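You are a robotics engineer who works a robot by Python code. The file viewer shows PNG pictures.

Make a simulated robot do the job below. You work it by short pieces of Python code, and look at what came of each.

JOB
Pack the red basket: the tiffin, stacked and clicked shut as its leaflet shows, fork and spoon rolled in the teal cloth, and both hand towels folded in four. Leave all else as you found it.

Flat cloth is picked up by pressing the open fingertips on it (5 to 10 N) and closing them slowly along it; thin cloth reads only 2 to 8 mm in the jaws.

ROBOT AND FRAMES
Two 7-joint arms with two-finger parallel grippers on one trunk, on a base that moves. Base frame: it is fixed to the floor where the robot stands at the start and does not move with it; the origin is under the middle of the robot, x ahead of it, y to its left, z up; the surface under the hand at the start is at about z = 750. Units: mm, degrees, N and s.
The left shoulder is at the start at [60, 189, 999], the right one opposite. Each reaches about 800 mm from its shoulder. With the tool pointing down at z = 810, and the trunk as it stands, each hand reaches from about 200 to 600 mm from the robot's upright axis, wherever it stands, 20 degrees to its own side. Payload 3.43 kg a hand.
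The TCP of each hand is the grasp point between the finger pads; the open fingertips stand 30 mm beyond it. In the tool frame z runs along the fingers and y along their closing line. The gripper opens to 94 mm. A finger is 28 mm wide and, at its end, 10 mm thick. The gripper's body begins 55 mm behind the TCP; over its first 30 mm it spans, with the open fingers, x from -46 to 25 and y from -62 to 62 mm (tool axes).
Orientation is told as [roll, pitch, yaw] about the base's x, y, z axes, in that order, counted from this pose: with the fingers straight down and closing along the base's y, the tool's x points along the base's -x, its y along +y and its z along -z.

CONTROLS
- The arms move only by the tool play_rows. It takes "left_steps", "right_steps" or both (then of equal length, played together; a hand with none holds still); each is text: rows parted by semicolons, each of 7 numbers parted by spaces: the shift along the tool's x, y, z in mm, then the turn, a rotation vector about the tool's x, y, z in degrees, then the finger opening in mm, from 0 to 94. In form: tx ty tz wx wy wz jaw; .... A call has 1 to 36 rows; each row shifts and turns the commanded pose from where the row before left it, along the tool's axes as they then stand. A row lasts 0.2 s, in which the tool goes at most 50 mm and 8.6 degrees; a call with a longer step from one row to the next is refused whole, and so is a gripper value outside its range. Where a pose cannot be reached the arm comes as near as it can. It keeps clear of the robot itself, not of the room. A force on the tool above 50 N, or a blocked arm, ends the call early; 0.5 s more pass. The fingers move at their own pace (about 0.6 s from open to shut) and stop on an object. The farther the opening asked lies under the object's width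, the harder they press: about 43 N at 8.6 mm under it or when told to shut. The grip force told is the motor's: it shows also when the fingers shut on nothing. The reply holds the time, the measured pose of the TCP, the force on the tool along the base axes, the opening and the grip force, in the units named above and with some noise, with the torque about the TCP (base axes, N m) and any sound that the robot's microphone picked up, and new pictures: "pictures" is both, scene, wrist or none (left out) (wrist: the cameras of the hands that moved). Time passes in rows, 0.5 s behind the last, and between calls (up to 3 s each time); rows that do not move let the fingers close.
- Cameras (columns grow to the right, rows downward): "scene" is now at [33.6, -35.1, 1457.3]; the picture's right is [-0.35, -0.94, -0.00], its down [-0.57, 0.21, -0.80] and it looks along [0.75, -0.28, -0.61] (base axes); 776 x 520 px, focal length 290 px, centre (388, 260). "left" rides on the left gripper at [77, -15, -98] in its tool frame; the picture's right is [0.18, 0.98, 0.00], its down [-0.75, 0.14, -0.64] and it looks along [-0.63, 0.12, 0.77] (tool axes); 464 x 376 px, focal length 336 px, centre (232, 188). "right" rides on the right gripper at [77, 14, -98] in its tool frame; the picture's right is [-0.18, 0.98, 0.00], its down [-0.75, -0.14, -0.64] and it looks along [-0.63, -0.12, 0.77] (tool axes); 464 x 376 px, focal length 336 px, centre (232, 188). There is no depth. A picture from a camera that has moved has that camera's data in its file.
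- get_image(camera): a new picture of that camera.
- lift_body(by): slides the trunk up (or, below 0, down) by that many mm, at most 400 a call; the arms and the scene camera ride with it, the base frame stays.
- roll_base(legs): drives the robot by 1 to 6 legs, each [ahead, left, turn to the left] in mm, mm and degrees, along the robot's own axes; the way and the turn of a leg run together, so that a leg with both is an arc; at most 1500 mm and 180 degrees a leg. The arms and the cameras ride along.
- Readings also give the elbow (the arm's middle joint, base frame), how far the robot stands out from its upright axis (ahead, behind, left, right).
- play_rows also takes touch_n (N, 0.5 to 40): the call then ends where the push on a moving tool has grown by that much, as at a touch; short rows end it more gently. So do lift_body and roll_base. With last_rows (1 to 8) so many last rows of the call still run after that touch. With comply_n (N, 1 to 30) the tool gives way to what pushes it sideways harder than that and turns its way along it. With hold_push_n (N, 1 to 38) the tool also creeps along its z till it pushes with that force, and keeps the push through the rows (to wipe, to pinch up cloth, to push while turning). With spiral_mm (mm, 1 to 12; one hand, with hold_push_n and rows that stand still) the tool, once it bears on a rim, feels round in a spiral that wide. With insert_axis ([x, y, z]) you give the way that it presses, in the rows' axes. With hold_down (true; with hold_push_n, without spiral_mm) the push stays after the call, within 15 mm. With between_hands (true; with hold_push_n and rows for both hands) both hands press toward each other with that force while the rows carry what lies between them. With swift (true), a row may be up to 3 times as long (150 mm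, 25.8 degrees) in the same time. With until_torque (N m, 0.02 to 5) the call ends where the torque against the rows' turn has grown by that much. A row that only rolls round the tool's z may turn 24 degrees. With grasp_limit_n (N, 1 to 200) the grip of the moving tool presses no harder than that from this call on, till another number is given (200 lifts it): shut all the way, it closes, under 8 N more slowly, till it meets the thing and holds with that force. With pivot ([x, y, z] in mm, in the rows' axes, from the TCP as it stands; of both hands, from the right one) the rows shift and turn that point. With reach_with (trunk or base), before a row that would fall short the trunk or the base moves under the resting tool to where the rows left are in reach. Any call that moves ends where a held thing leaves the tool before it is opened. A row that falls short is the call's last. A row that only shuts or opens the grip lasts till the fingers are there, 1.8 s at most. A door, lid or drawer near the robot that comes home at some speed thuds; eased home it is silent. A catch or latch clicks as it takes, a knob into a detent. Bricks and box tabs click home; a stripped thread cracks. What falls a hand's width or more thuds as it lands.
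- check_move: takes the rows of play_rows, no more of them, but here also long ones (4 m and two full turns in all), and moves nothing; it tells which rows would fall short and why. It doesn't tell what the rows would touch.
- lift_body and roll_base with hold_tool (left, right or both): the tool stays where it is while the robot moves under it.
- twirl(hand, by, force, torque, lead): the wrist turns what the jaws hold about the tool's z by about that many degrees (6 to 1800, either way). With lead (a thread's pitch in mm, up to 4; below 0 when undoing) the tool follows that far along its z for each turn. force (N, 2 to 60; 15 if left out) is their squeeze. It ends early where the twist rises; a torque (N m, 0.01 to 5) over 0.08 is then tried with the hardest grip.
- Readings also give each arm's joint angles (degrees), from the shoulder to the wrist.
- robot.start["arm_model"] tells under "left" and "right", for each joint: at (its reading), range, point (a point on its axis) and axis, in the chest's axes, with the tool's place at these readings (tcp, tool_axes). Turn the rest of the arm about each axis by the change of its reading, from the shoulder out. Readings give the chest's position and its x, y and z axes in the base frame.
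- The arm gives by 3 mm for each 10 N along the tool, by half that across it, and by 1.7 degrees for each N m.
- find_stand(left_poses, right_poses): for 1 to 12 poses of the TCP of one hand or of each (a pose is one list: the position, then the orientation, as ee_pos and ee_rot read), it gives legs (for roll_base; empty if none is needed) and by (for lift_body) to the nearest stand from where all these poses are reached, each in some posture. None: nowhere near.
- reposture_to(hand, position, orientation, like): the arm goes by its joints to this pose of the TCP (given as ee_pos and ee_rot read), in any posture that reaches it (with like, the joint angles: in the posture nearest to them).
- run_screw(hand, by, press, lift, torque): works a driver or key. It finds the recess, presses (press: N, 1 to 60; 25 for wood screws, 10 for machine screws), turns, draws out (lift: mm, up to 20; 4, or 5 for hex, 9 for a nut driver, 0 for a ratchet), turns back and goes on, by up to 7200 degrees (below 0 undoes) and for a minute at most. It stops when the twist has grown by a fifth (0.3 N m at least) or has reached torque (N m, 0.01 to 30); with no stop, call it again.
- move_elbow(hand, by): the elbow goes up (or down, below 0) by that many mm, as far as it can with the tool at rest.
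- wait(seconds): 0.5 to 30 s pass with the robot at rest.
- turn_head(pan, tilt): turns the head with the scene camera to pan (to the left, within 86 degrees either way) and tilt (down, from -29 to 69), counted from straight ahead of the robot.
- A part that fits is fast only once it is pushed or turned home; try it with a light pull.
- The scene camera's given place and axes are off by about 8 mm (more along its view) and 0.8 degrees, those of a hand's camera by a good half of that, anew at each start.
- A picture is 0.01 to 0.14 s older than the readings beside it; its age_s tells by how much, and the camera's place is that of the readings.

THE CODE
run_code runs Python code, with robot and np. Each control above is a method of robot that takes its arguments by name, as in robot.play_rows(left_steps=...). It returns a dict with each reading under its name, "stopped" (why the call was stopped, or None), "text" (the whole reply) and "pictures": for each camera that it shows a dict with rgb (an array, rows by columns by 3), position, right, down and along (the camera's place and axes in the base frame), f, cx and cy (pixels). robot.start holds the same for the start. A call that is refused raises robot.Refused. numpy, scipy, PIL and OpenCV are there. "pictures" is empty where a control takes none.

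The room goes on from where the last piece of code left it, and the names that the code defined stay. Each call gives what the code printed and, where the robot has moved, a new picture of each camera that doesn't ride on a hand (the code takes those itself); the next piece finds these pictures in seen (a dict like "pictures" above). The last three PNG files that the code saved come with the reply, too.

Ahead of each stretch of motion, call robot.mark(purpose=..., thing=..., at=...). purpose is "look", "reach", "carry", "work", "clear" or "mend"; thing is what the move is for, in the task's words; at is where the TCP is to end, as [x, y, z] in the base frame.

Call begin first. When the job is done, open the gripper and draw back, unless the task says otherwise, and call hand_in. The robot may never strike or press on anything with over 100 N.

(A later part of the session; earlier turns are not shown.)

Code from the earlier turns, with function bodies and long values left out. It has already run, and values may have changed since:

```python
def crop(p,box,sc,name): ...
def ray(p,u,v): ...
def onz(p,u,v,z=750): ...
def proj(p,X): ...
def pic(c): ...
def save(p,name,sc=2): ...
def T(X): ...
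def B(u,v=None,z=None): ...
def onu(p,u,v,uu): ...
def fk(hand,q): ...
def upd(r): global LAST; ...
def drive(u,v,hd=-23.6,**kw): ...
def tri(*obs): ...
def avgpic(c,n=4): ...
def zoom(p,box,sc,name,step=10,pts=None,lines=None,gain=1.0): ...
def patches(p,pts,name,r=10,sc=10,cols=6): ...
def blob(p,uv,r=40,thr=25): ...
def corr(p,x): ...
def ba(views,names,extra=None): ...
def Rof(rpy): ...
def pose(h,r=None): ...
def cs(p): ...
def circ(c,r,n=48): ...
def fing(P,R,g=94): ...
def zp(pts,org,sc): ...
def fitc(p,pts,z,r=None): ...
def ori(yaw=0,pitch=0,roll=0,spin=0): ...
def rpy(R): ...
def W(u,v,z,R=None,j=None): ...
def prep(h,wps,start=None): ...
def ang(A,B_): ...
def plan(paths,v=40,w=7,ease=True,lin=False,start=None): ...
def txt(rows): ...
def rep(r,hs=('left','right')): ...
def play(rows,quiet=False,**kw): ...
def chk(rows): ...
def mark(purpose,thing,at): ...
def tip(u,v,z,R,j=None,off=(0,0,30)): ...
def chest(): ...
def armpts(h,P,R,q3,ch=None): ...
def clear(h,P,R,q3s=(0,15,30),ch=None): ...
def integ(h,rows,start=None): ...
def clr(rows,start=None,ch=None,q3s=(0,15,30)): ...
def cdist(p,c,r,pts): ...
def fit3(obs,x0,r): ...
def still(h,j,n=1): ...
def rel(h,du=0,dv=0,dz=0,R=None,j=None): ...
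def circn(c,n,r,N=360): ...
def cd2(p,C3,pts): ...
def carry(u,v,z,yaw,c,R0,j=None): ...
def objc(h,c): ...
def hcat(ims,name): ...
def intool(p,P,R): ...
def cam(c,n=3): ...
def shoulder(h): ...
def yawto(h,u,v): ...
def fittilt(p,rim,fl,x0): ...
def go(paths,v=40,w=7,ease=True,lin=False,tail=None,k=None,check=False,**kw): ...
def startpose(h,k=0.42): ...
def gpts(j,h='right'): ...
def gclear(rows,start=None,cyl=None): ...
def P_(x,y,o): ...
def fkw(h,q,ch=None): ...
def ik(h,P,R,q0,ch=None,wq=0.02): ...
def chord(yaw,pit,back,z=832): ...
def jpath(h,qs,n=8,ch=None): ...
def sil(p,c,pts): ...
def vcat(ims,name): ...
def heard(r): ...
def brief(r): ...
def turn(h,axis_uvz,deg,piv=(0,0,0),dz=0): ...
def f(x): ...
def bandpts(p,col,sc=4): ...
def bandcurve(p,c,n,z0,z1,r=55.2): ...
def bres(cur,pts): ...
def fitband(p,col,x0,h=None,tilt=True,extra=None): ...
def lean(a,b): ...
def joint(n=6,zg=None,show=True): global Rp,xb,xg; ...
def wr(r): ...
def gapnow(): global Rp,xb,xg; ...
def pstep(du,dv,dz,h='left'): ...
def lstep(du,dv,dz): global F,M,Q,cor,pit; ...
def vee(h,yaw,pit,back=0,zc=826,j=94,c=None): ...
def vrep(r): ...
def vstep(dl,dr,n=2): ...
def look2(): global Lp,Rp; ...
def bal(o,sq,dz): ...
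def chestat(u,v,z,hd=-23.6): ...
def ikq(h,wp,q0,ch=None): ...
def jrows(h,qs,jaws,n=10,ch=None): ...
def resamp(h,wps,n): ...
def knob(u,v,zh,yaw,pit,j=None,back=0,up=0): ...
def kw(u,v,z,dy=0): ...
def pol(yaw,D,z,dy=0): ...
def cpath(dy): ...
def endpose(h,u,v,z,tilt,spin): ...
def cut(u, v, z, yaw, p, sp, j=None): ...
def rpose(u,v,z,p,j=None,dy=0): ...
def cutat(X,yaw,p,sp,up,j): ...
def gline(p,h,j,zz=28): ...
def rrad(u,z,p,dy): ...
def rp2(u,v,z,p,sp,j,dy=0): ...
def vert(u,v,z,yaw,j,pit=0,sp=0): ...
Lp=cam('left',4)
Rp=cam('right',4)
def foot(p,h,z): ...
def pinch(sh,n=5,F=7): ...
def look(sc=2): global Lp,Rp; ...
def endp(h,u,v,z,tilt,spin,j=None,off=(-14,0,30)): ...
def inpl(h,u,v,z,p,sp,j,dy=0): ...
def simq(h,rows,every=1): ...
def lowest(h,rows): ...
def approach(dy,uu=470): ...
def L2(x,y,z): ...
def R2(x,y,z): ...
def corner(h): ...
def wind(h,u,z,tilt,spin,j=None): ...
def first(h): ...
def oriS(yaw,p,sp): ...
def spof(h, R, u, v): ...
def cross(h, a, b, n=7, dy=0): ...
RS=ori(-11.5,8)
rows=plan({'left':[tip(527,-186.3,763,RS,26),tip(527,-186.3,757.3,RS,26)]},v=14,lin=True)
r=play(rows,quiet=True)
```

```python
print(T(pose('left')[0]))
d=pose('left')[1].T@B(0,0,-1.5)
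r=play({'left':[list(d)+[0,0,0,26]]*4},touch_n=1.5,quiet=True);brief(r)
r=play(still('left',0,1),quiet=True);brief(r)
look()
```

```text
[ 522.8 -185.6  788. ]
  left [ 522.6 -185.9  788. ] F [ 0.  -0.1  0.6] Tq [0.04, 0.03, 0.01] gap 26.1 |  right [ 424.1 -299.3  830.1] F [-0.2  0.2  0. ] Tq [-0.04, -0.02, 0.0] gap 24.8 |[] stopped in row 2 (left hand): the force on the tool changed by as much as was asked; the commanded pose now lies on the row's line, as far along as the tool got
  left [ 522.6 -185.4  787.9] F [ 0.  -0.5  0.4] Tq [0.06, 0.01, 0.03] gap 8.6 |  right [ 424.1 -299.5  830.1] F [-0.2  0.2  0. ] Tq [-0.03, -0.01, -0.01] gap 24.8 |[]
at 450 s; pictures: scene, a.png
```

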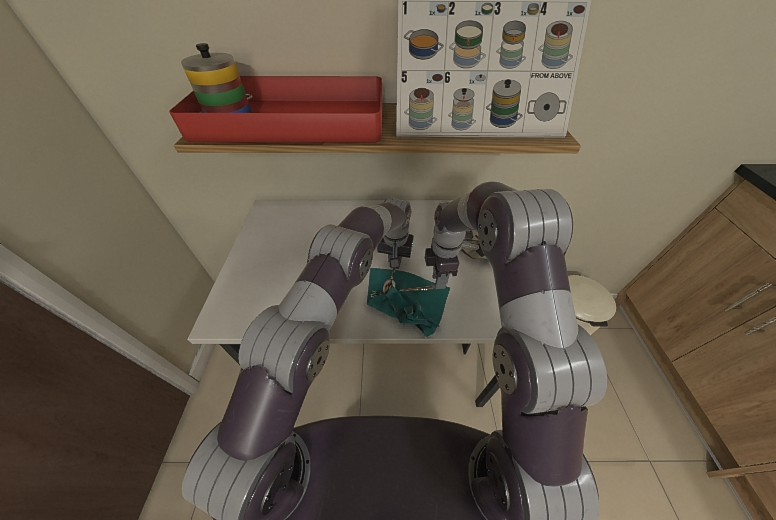

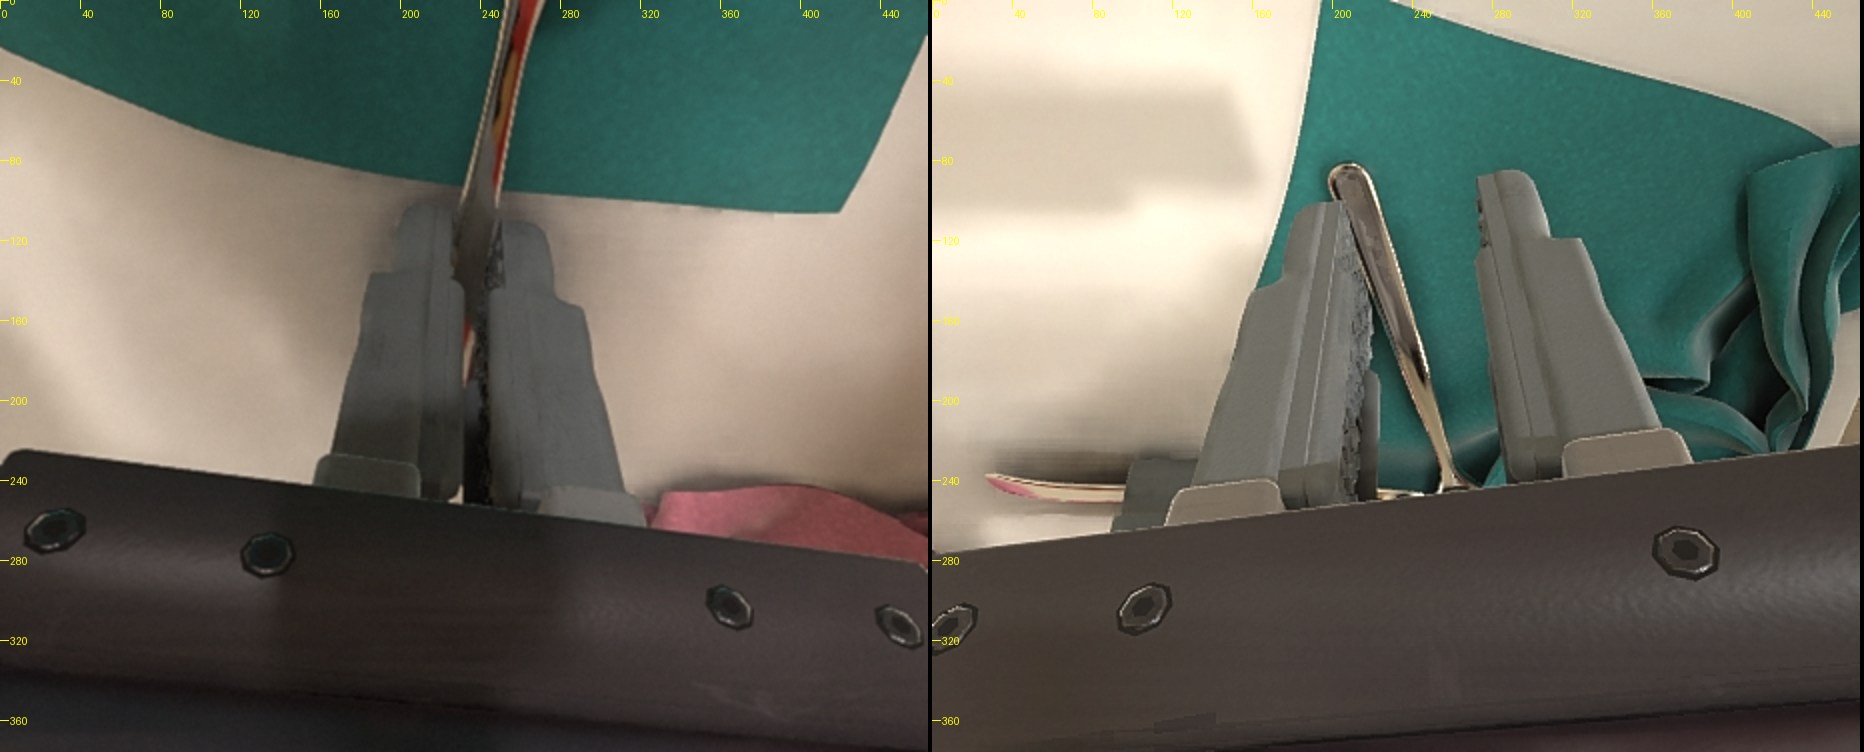

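```python
mark('mend','spoon and fork',(400,120,790))
RF=oriS(11.4,0,-90)
P0,R0_=pose('right')
paths={'left':[tip(537,-186,785,ori(-11.5,8),0),tip(520,-130,812,ori(0,8),0),tip(455,10,805,ori(50,8),0),tip(403,112,780,ori(88,8),0),tip(400,120,763,ori(90,8),0)],
       'right':[(P0,R0_,26),(P0,R0_,26),tip(428,-275,790,oriS(9,0,-90),26),tip(431,-250,770,RF,26),tip(431,-249,757,RF,26)]}
rows=plan(paths,v=[16,30,36,36,12],w=7.5)
chk(rows)
for h in rows: lowest(h,rows[h]);simq(h,rows[h],3)
```

```text
19 rows: left hand would fall short: row 2 (row 2: joint 6 at its end (1 is at the shoulder); short by 4.0 mm and 0.0 degrees; another posture of the arm reaches the last pose; with reach_with the robot looks for a place from which the rows are in reach)
left lowest [763, 778, 792, 806, 810, 809, 809, 808, 807, 805, 804, 802, 799, 795, 789, 783, 776, 766, 761]
left [[-2, 55, 10], [-3, 54, 16], [-5, 47, 33], [-8, 43, 52], [-11, 40, 69], [-13, 37, 85], [-14, 35, 92]] [10, 43, -2, 103, -14, 35, 92]
right lowest [800, 800, 800, 800, 800, 799, 798, 797, 795, 793, 791, 788, 786, 782, 778, 774, 769, 761, 757]
right [[0, 46, -88], [0, 46, -88], [0, 46, -88], [0, 45, -88], [0, 45, -88], [0, 45, -87], [0, 42, -87]] [-14, 43, 10, 84, 0, 42, -87]
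at 450 s; pictures: scene
```

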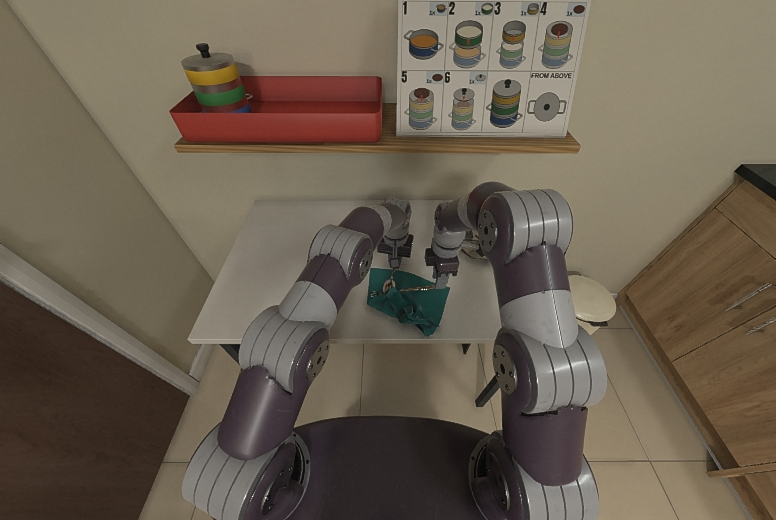

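```python
paths['left'][0]=tip(524,-182,787,ori(-11.5,8),0)
paths['left'][1]=tip(505,-125,812,ori(0,8),0)
rows=plan(paths,v=[16,30,36,36,12],w=7.5)
c=chk(rows)
if 'every row' in c['text']:
    r=play(rows,quiet=True);brief(r)
    look()
    S=cam('scene',3);zoom(S,(220,200,540,360),4,'s.png',step=20,gain=1.2)
```

```text
19 rows: every row is in reach
  left [399.6 115.3 790.9] F [ 0.  -0.1 -0.1] Tq [0.0, 0.0, 0.01] gap 8.6 |  right [ 430.7 -248.9  787.7] F [-0.1 -0.3  0. ] Tq [0.02, -0.01, 0.0] gap 24.8 |[]
at 455 s; pictures: scene, a.png, s.png
```

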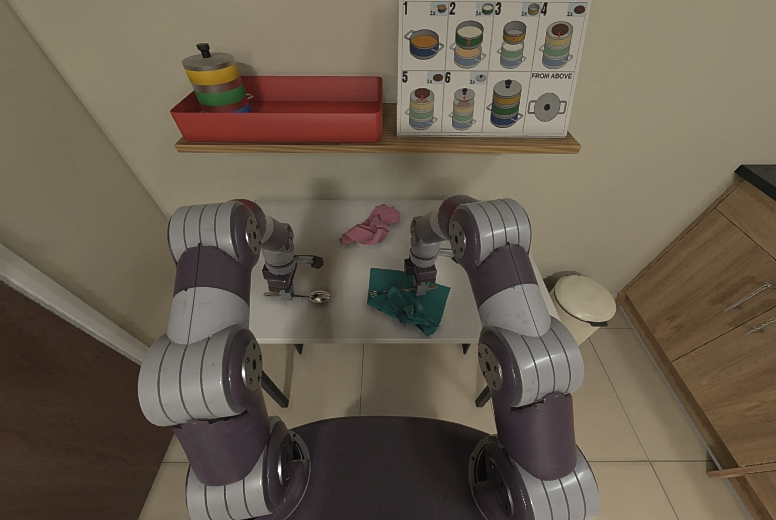

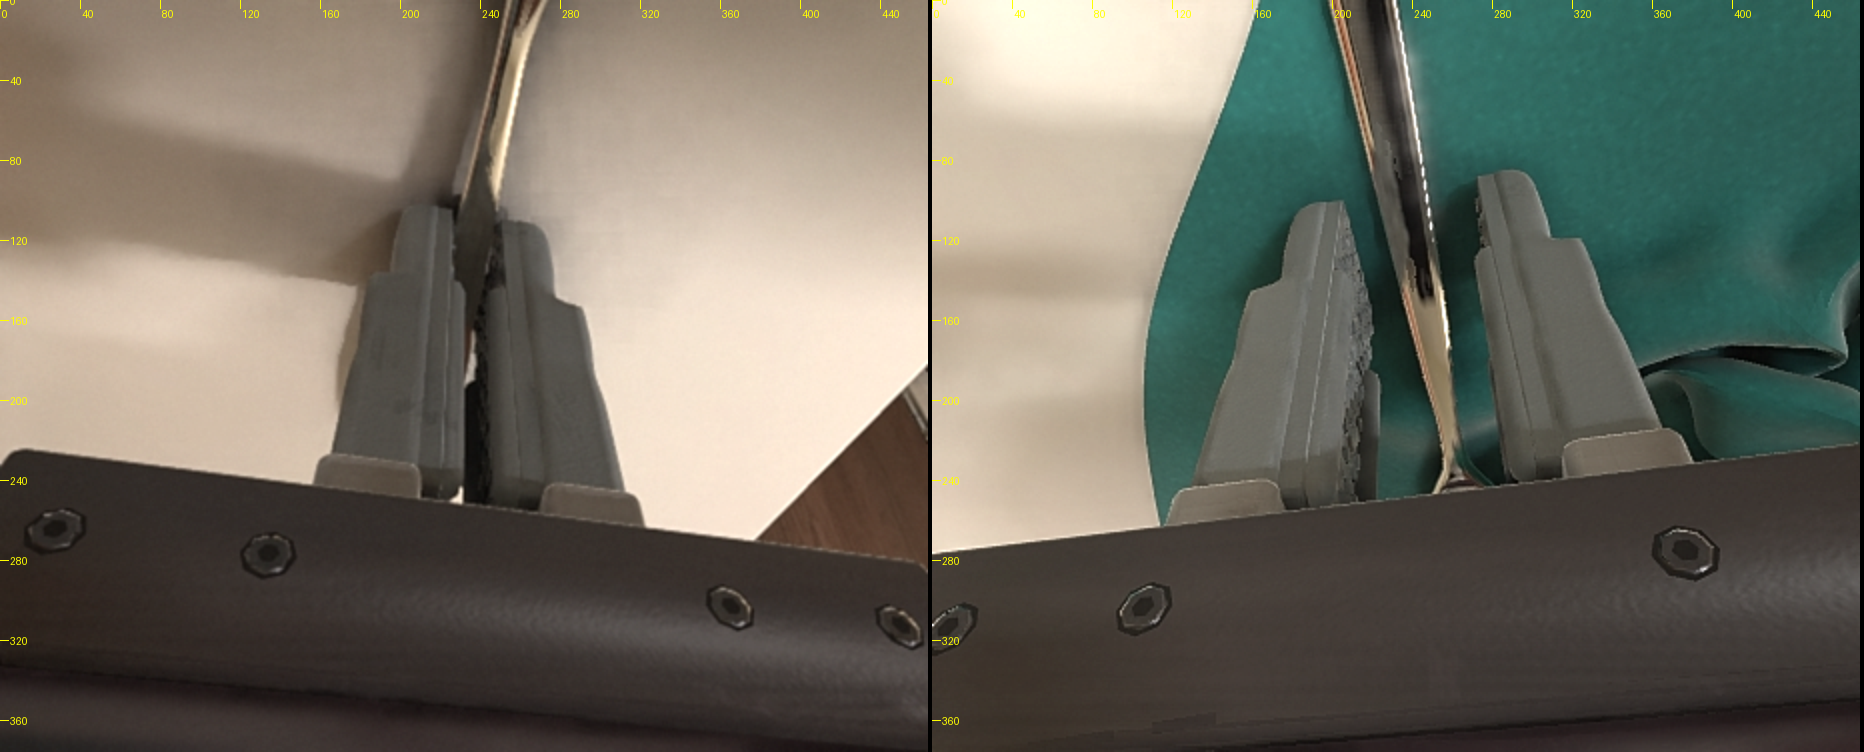

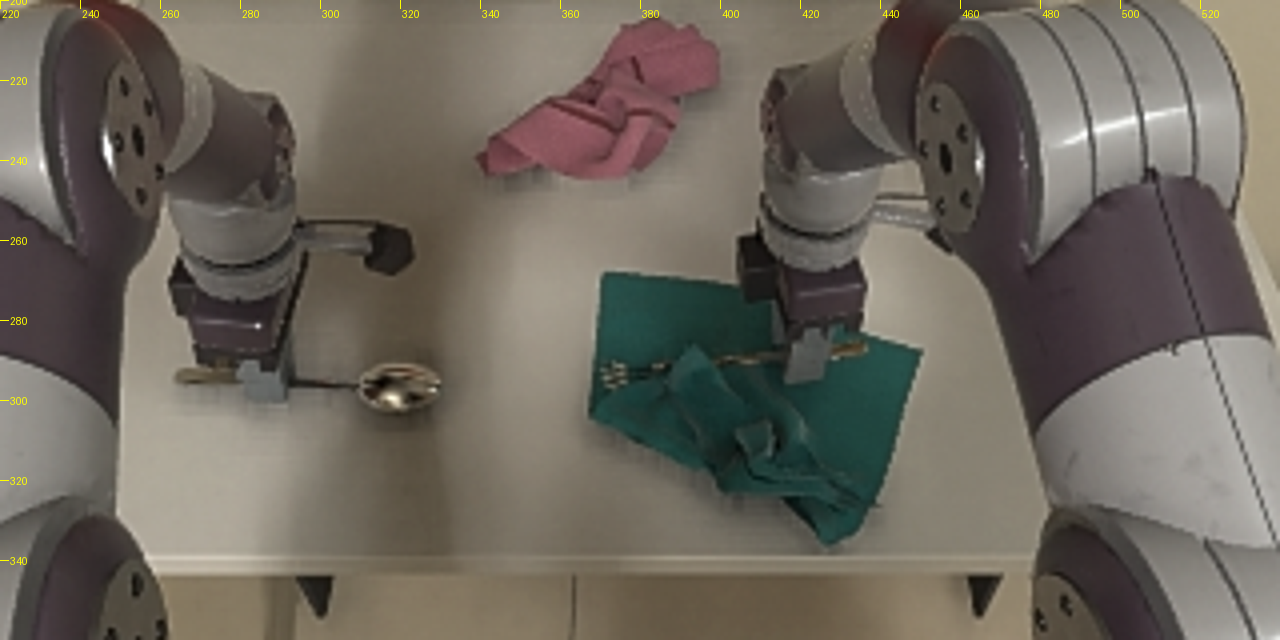

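```python
dl=pose('left')[1].T@B(0,0,-3.2);dr=pose('right')[1].T@B(0,0,-3.7)
r=play({'left':[list(dl)+[0,0,0,0],[0]*6+[0],[0]*6+[28]],'right':[list(dr)+[0,0,0,26],[0]*6+[26],[0]*6+[0]]},quiet=True);brief(r)
look()
```

```text
left [400.3 115.4 787.5] F [ 0.  -0.1  0.1] Tq [-0.01, -0.0, 0.01] gap 28.4 |  right [ 430.7 -249.3  783.3] F [-0.2  0.1 -0.1] Tq [-0.02, -0.02, 0.01] gap 8.9 |[]
at 456 s; pictures: scene, a.png
```

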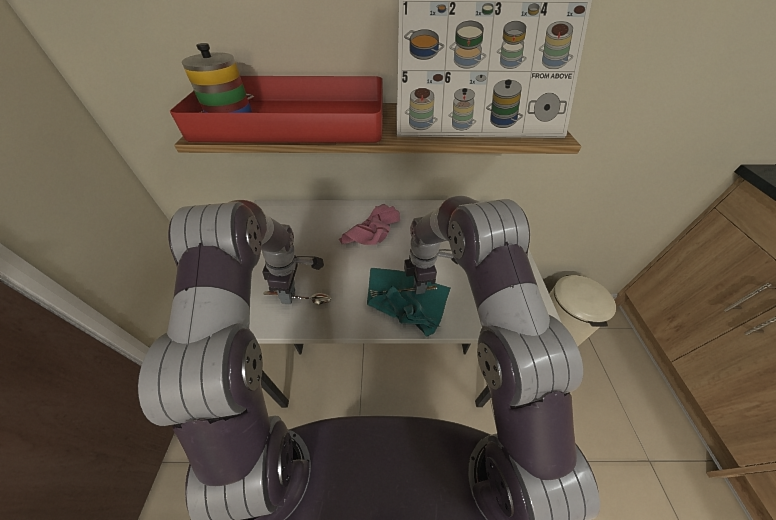

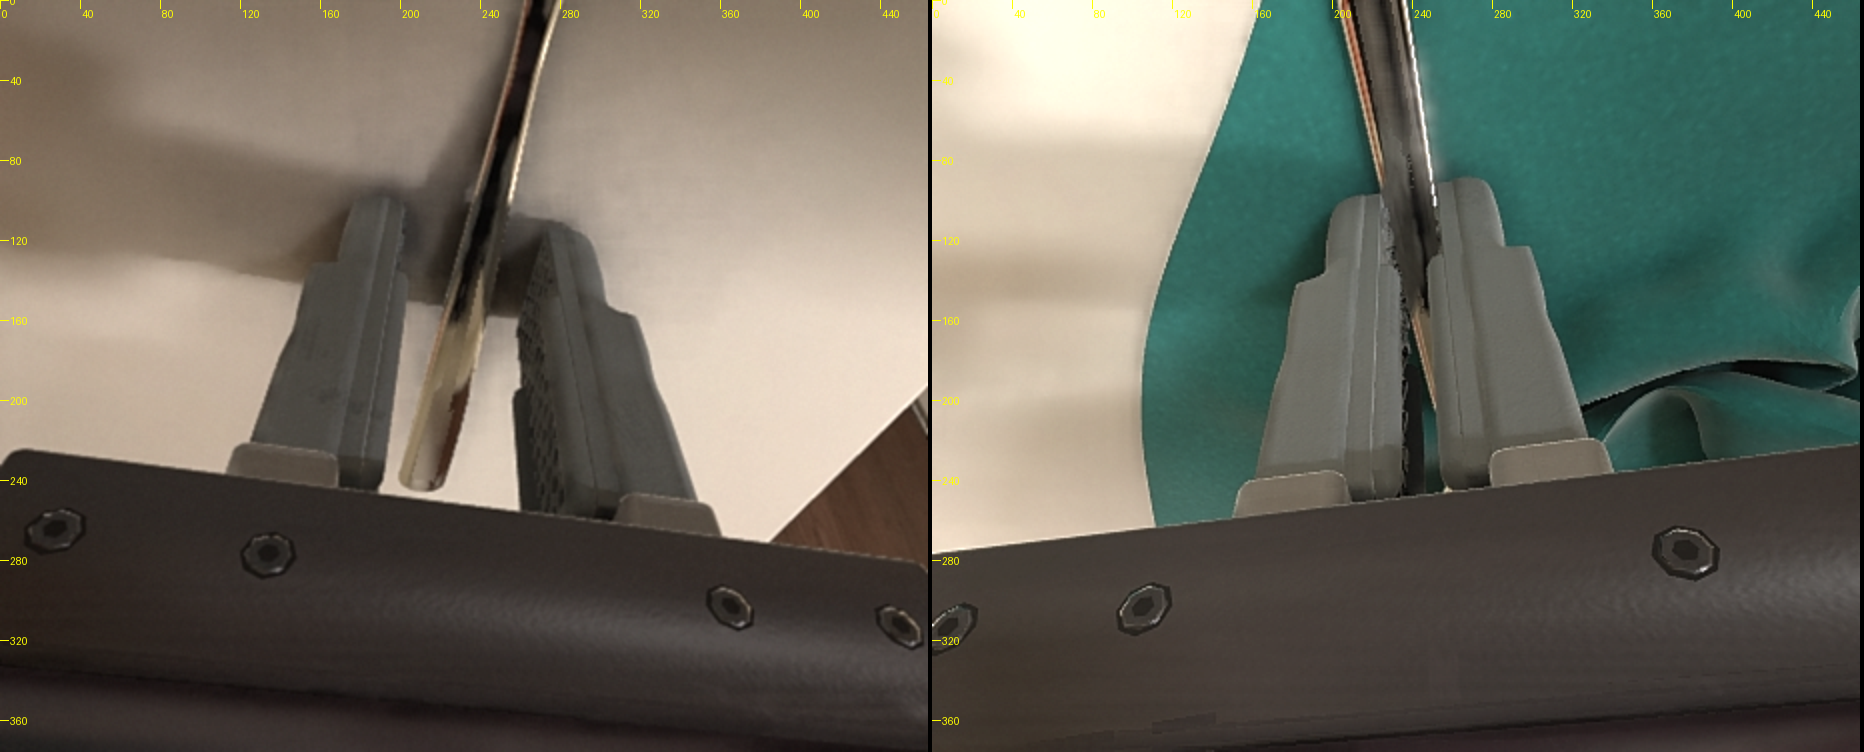

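```python
am=robot.start['arm_model']
try: print([j['range'] for j in am['left']['joints']])
except Exception as e: print(am['left'])
mark('mend','fork',(385,-505,785))
paths={'left':[tip(400,120,785,ori(90,8),30),tip(425,50,805,ori(89,5),34),tip(460,-70,800,ori(86,0),34),tip(476,-120,790,ori(85,0),34),tip(478,-123,785,ori(85,0),34)],
       'right':[tip(435,-270,772,RF,0),tip(438,-340,785,oriS(9,0,-90),0),tip(408,-450,783,oriS(3,0,-90),0),tip(386,-502,766,oriS(0,0,-90),0),tip(385,-505,753.5,oriS(0,0,-90),0)]}
rows=plan(paths,v=[16,34,38,30,10],w=7.5)
rows['left']+=[[0]*6+[34]];rows['right']+=[[0]*6+[28]]
c=chk(rows)
if 'every row' in c['text']:
    r=play(rows,quiet=True);brief(r)
    look()
    S=cam('scene',3);zoom(S,(240,200,560,360),4,'s.png',step=20,gain=1.2)
```

```text
{'at': [14.22, 18.41, 1.73, 113.79, 0.31, 45.61, -14.5], 'range': [[-129.0, 129.0], [-18.0, 155.0], [-26.0, 95.0], [2.0, 147.0], [-164.0, 164.0], [-115.0, 55.0], [-172.0, 172.0]], 'point': [[59.3, 189.5, -99.7], [59.2, 189.5, 0.3], [107.7, 202.0, 151.0], [192.2, 223.5, 288.1], [275.9, 244.7, 253.1], [404.4, 277.1, 125.6], [405.1, 276.9, 55.6]], 'axis': [[-0.0008, 0.0007, 1.0], [-0.2456, 0.9694, -0.0009], [-0.2456, 0.9694, -0.0009], [-0.2456, 0.9694, -0.0009], [-0.6987, -0.1764, 0.6933], [-0.2492, 0.9684, -0.0048], [-0.0096, 0.0025, 1.0]], 'slides': [False, False, False, False, False, False, False], 'tcp': [406.4, 276.6, -79.4], 'tool_axes': [[-1.0, 0.0011, -0.0096], [0.0012, 1.0, -0.0025], [0.0096, -0.0025, -1.0]]}
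13 rows: every row is in reach
  left [419.7  60.4 833.6] F [ 0.2 -0.   0.4] Tq [-0.02, 0.02, 0.01] gap 34.6 |  right [ 437.1 -328.4  813.5] F [-0.2  0.2 -0.1] Tq [-0.03, -0.03, 0.0] gap 0.0 |[] stopped in row 5 (right hand): the held thing left the tool; the commanded pose is now the measured one
at 458 s; pictures: scene, a.png, s.png
```

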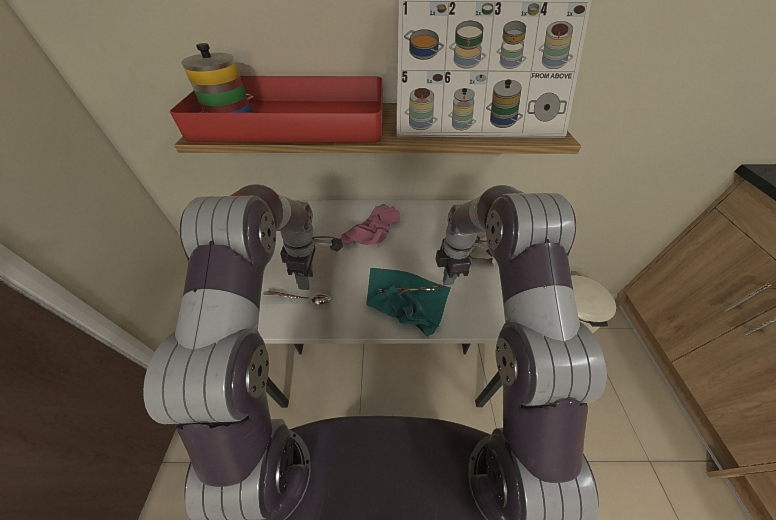

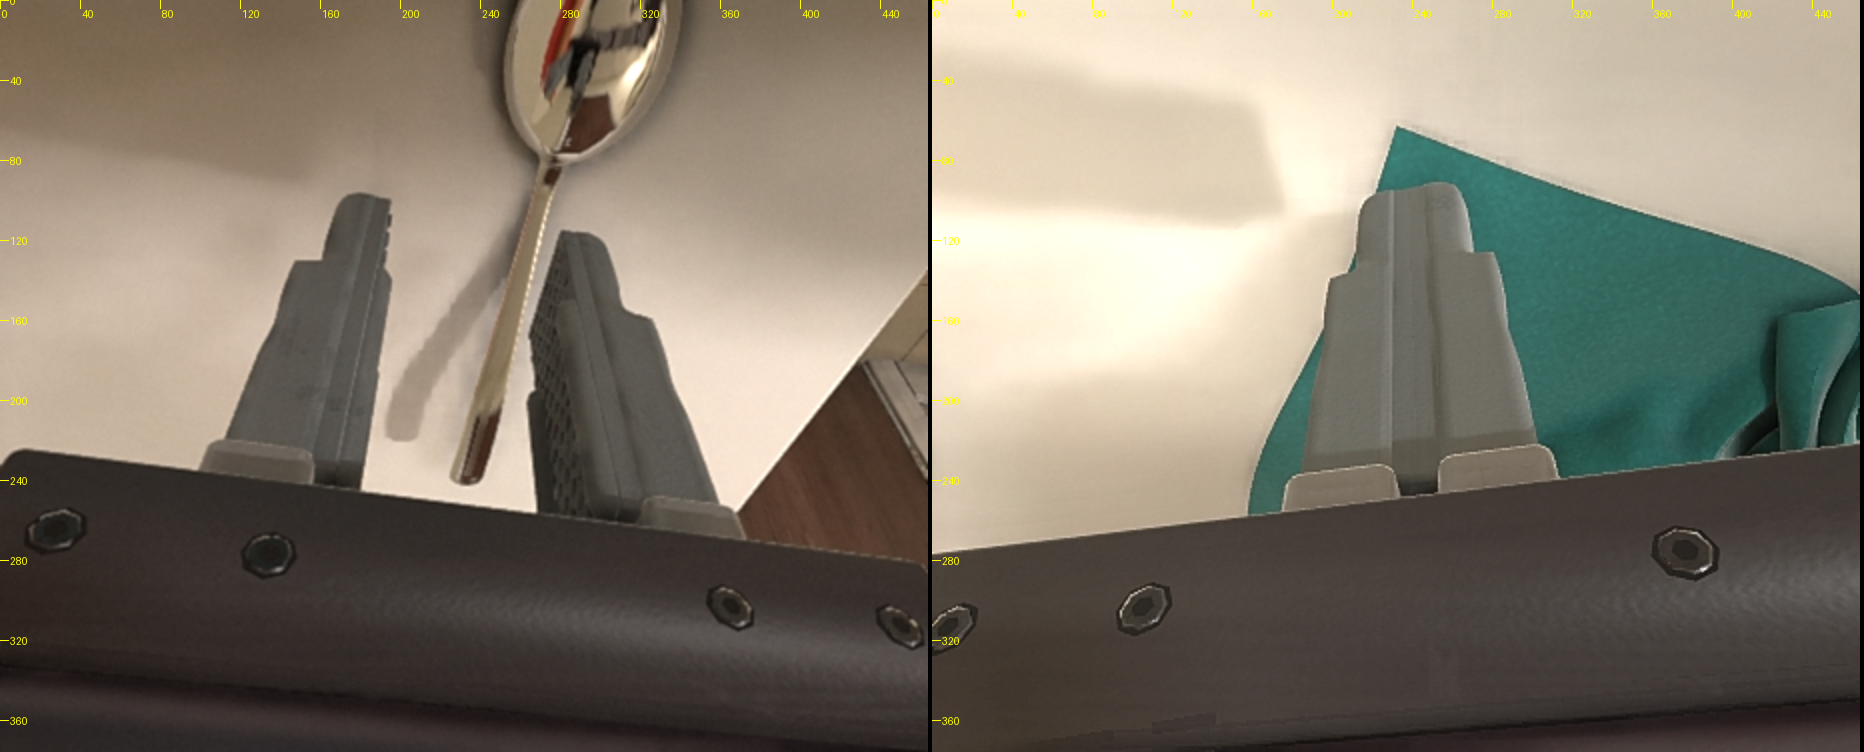

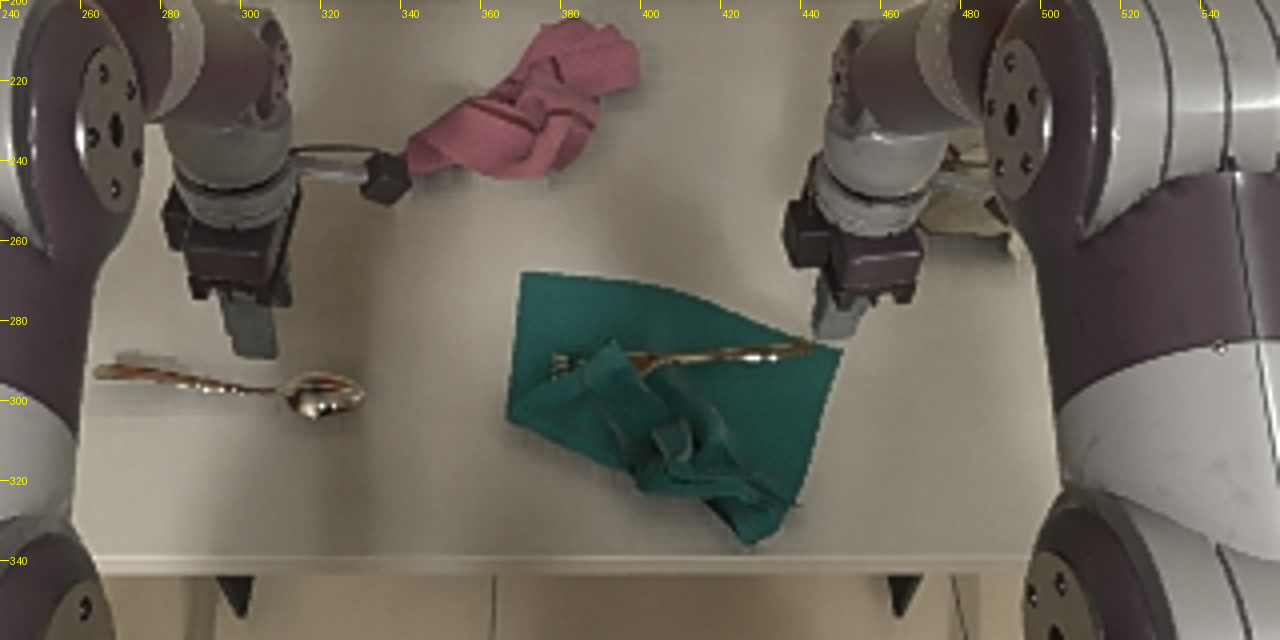

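```python
for z in(753,762):print([T(onz(S,*p,z)) for p in[(443,287),(425,289),(402,291),(378.5,291.5)]])
mark('mend','fork',(440,-292,790))
RF=oriS(11,0,-90)
paths={'right':[tip(439,-310,783,RF,22),tip(440,-295,774,RF,26)],'left':[tip(432,20,803,ori(88,2),34),tip(445,-20,800,ori(87,0),34)]}
rows=plan(paths,v=22,w=7.5)
c=chk(rows)
if 'every row' in c['text']:
    r=play(rows,quiet=True);brief(r)
    look()
    S=cam('scene',3)
```

```text
[array([ 441.9, -322. ,  753. ]), array([ 433.3, -268.7,  753. ]), array([ 424.4, -201.6,  753. ]), array([ 420.8, -133.7,  753. ])]
[array([ 435.3, -320. ,  762. ]), array([ 426.8, -267.4,  762. ]), array([ 418. , -201.2,  762. ]), array([ 414.5, -134.1,  762. ])]
5 rows: every row is in reach
  left [444.8 -19.8 829.9] F [ 0.2 -0.   0.3] Tq [-0.03, 0.03, 0.01] gap 34.6 |  right [ 439.8 -295.3  804.5] F [-0.   0.1 -0.1] Tq [-0.02, -0.01, 0.0] gap 26.4 |[]
at 460 s; pictures: scene, a.png
```

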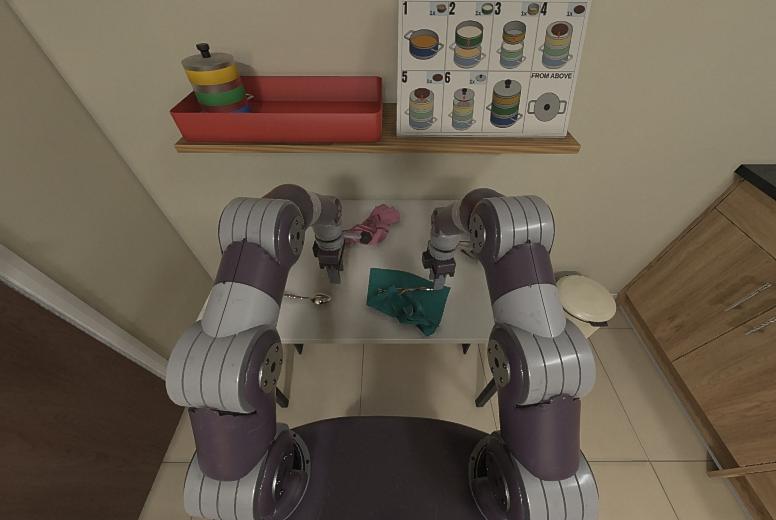

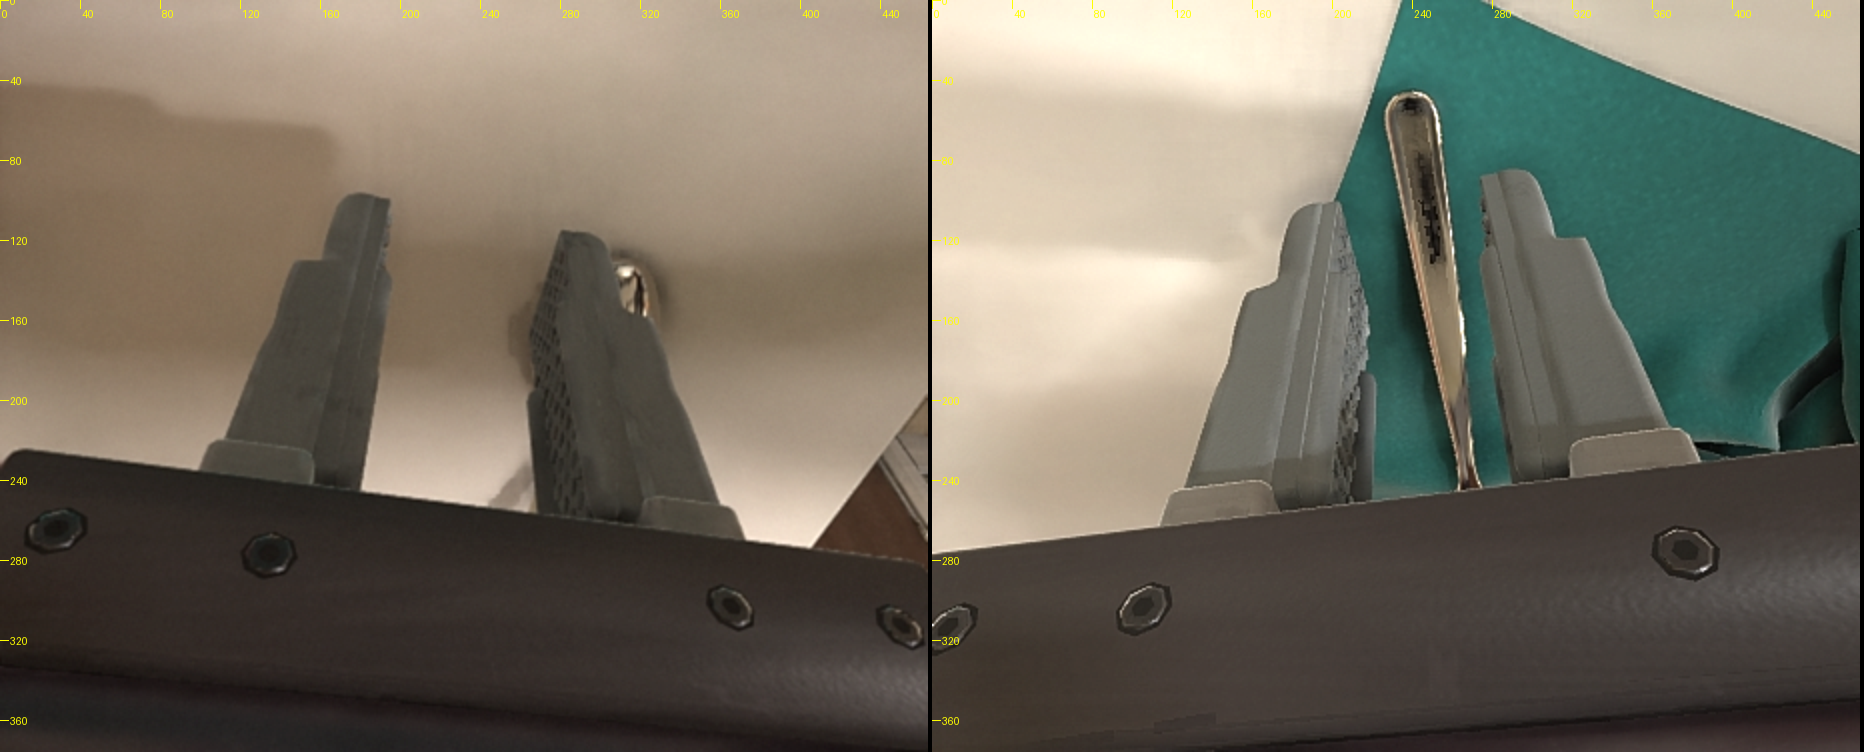

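```python
S=cam('scene',8)
zoom(S,(365,270,460,305),14,'s.png',step=5,gain=1.3)
for z in(754,764):print(z,[T(onz(Rp,*p,z)) for p in[(238,46),(241,60),(245,100),(253,150),(262,200),(268,240)]])
print('corner R',T(onz(Rp,238,-16,753)),'S',T(onz(S,450.3,287.2,753)))
a=S['rgb'].astype(float)
for c in range(398,436,3):
    col=a[284:297,c];w=np.clip(col[:,0]-col[:,1]*0.45-10,0,None);y=(w*np.arange(284,297)).sum()/w.sum()
    print(c,round(y,2),T(onz(S,c,y,754)))
```

```text
754 [array([ 442.1, -319.4,  754. ]), array([ 440.7, -313.7,  754. ]), array([ 438.5, -295.6,  754. ]), array([ 433.6, -268.3,  754. ]), array([ 426.9, -234. ,  754. ]), array([ 420.9, -199.4,  754. ])]
764 [array([ 442.2, -322.5,  764. ]), array([ 441. , -317.2,  764. ]), array([ 438.9, -300.3,  764. ]), array([ 434.4, -274.9,  764. ]), array([ 428.1, -243. ,  764. ]), array([ 422.6, -210.8,  764. ])]
corner R [ 442.4 -341.4  753. ] S [ 441.8 -343.8  753. ]
398 289.34 [ 429.4 -190.6  754. ]
401 290.66 [ 424.9 -199.3  754. ]
404 289.79 [ 428.2 -208.   754. ]
407 289.49 [ 429.5 -216.7  754. ]
410 289.58 [ 429.4 -225.4  754. ]
413 288.78 [ 432.5 -234.3  754. ]
416 287.95 [ 435.7 -243.1  754. ]
419 287.98 [ 435.8 -251.9  754. ]
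422 287.92 [ 436.3 -260.6  754. ]
425 288.15 [ 435.7 -269.3  754. ]
428 288.9 [ 433.2 -277.9  754. ]
431 288.83 [ 433.7 -286.7  754. ]
434 286.75 [ 441.4 -296.   754. ]
at 460 s; pictures: s.png
```

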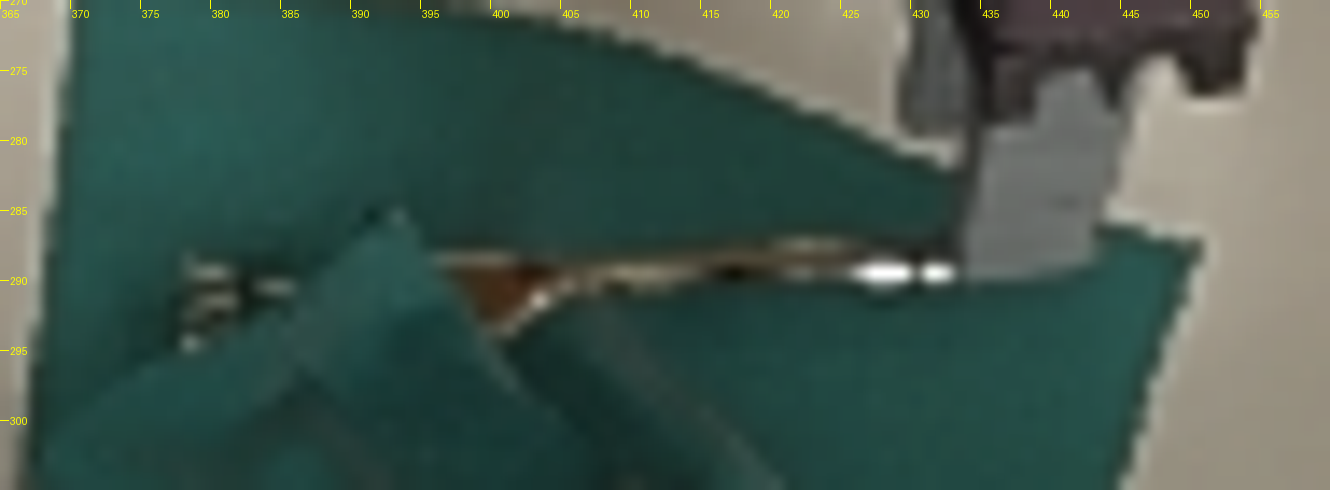

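```python
mark('mend','fork',(428,-236,783))
RF=oriS(11,0,-90)
rows=plan({'right':[tip(430,-246,768,RF,22),tip(427.6,-236,760,RF,22),tip(427.6,-236,753.2,RF,22)]},v=[26,14,8],w=7.5)
rows['right']+=[[0]*6+[22],[0]*6+[0]]
r=play(rows,quiet=True);brief(r)
look()
```

```text
left [444.7 -19.6 829.9] F [ 0.2 -0.1  0.4] Tq [-0.01, 0.03, 0.01] gap 34.6 |  right [ 427.7 -236.4  783.2] F [-0.2 -0.  -0. ] Tq [0.04, -0.01, -0.01] gap 6.9 |[]
at 462 s; pictures: scene, a.png
```

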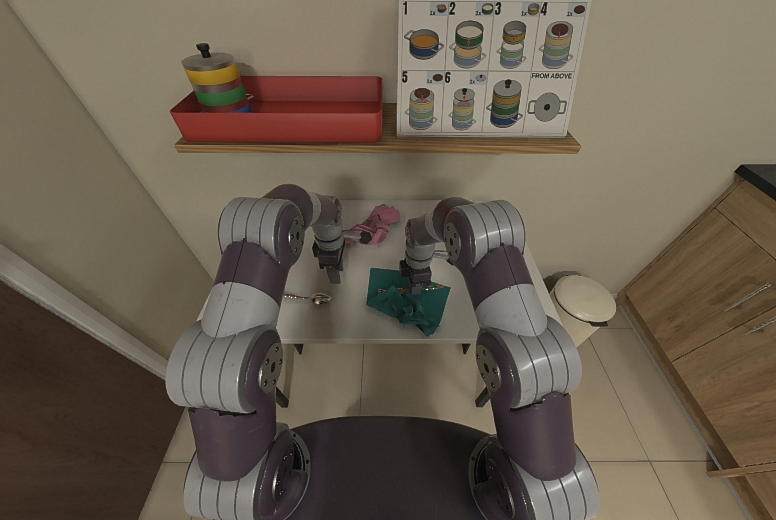

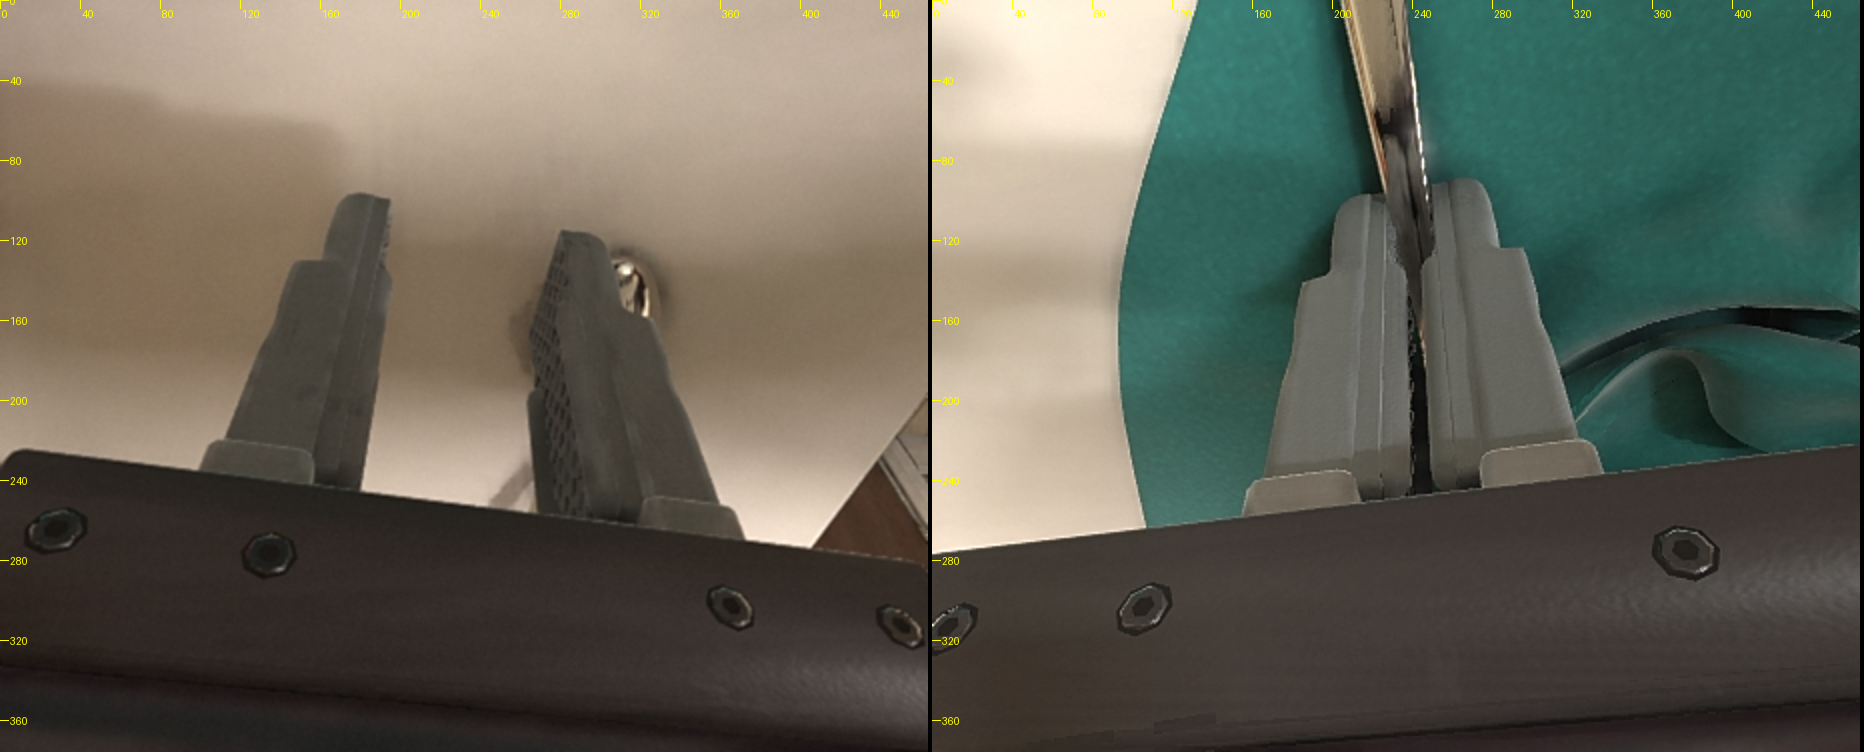

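```python
mark('mend','fork',(388,-480,784))
paths={'left':[tip(450,-35,800,ori(87,0),34),tip(460,-65,798,ori(86,0),34),tip(470,-100,793,ori(85,0),34),tip(477,-120,787,ori(85,0),34),tip(478,-123,785,ori(85,0),34)],
       'right':[tip(436,-256,762,RF,0),tip(444,-335,770,oriS(9,0,-90),0),tip(418,-440,770,oriS(3,0,-90),0),tip(390,-477,761,oriS(0,0,-90),0),tip(388,-480,753,oriS(0,0,-90),0)]}
rows=plan(paths,v=[12,26,32,24,8],w=7.5)
rows['left']+=[[0]*6+[34]];rows['right']+=[[0]*6+[28]]
c=chk(rows)
if 'every row' in c['text']:
    r=play(rows,quiet=True);brief(r)
    look()
    S=cam('scene',3);zoom(S,(240,200,560,360),4,'s.png',step=20,gain=1.2)
```

```text
14 rows: every row is in reach
  left [ 478.6 -124.4  815.9] F [ 0.1 -0.1  0.4] Tq [-0.01, 0.02, 0.01] gap 34.6 |  right [ 388.  -479.   781.5] F [-0.1  0.1 -0.2] Tq [-0.01, -0.01, 0.0] gap 28.1 |[]
at 466 s; pictures: scene, a.png, s.png
```

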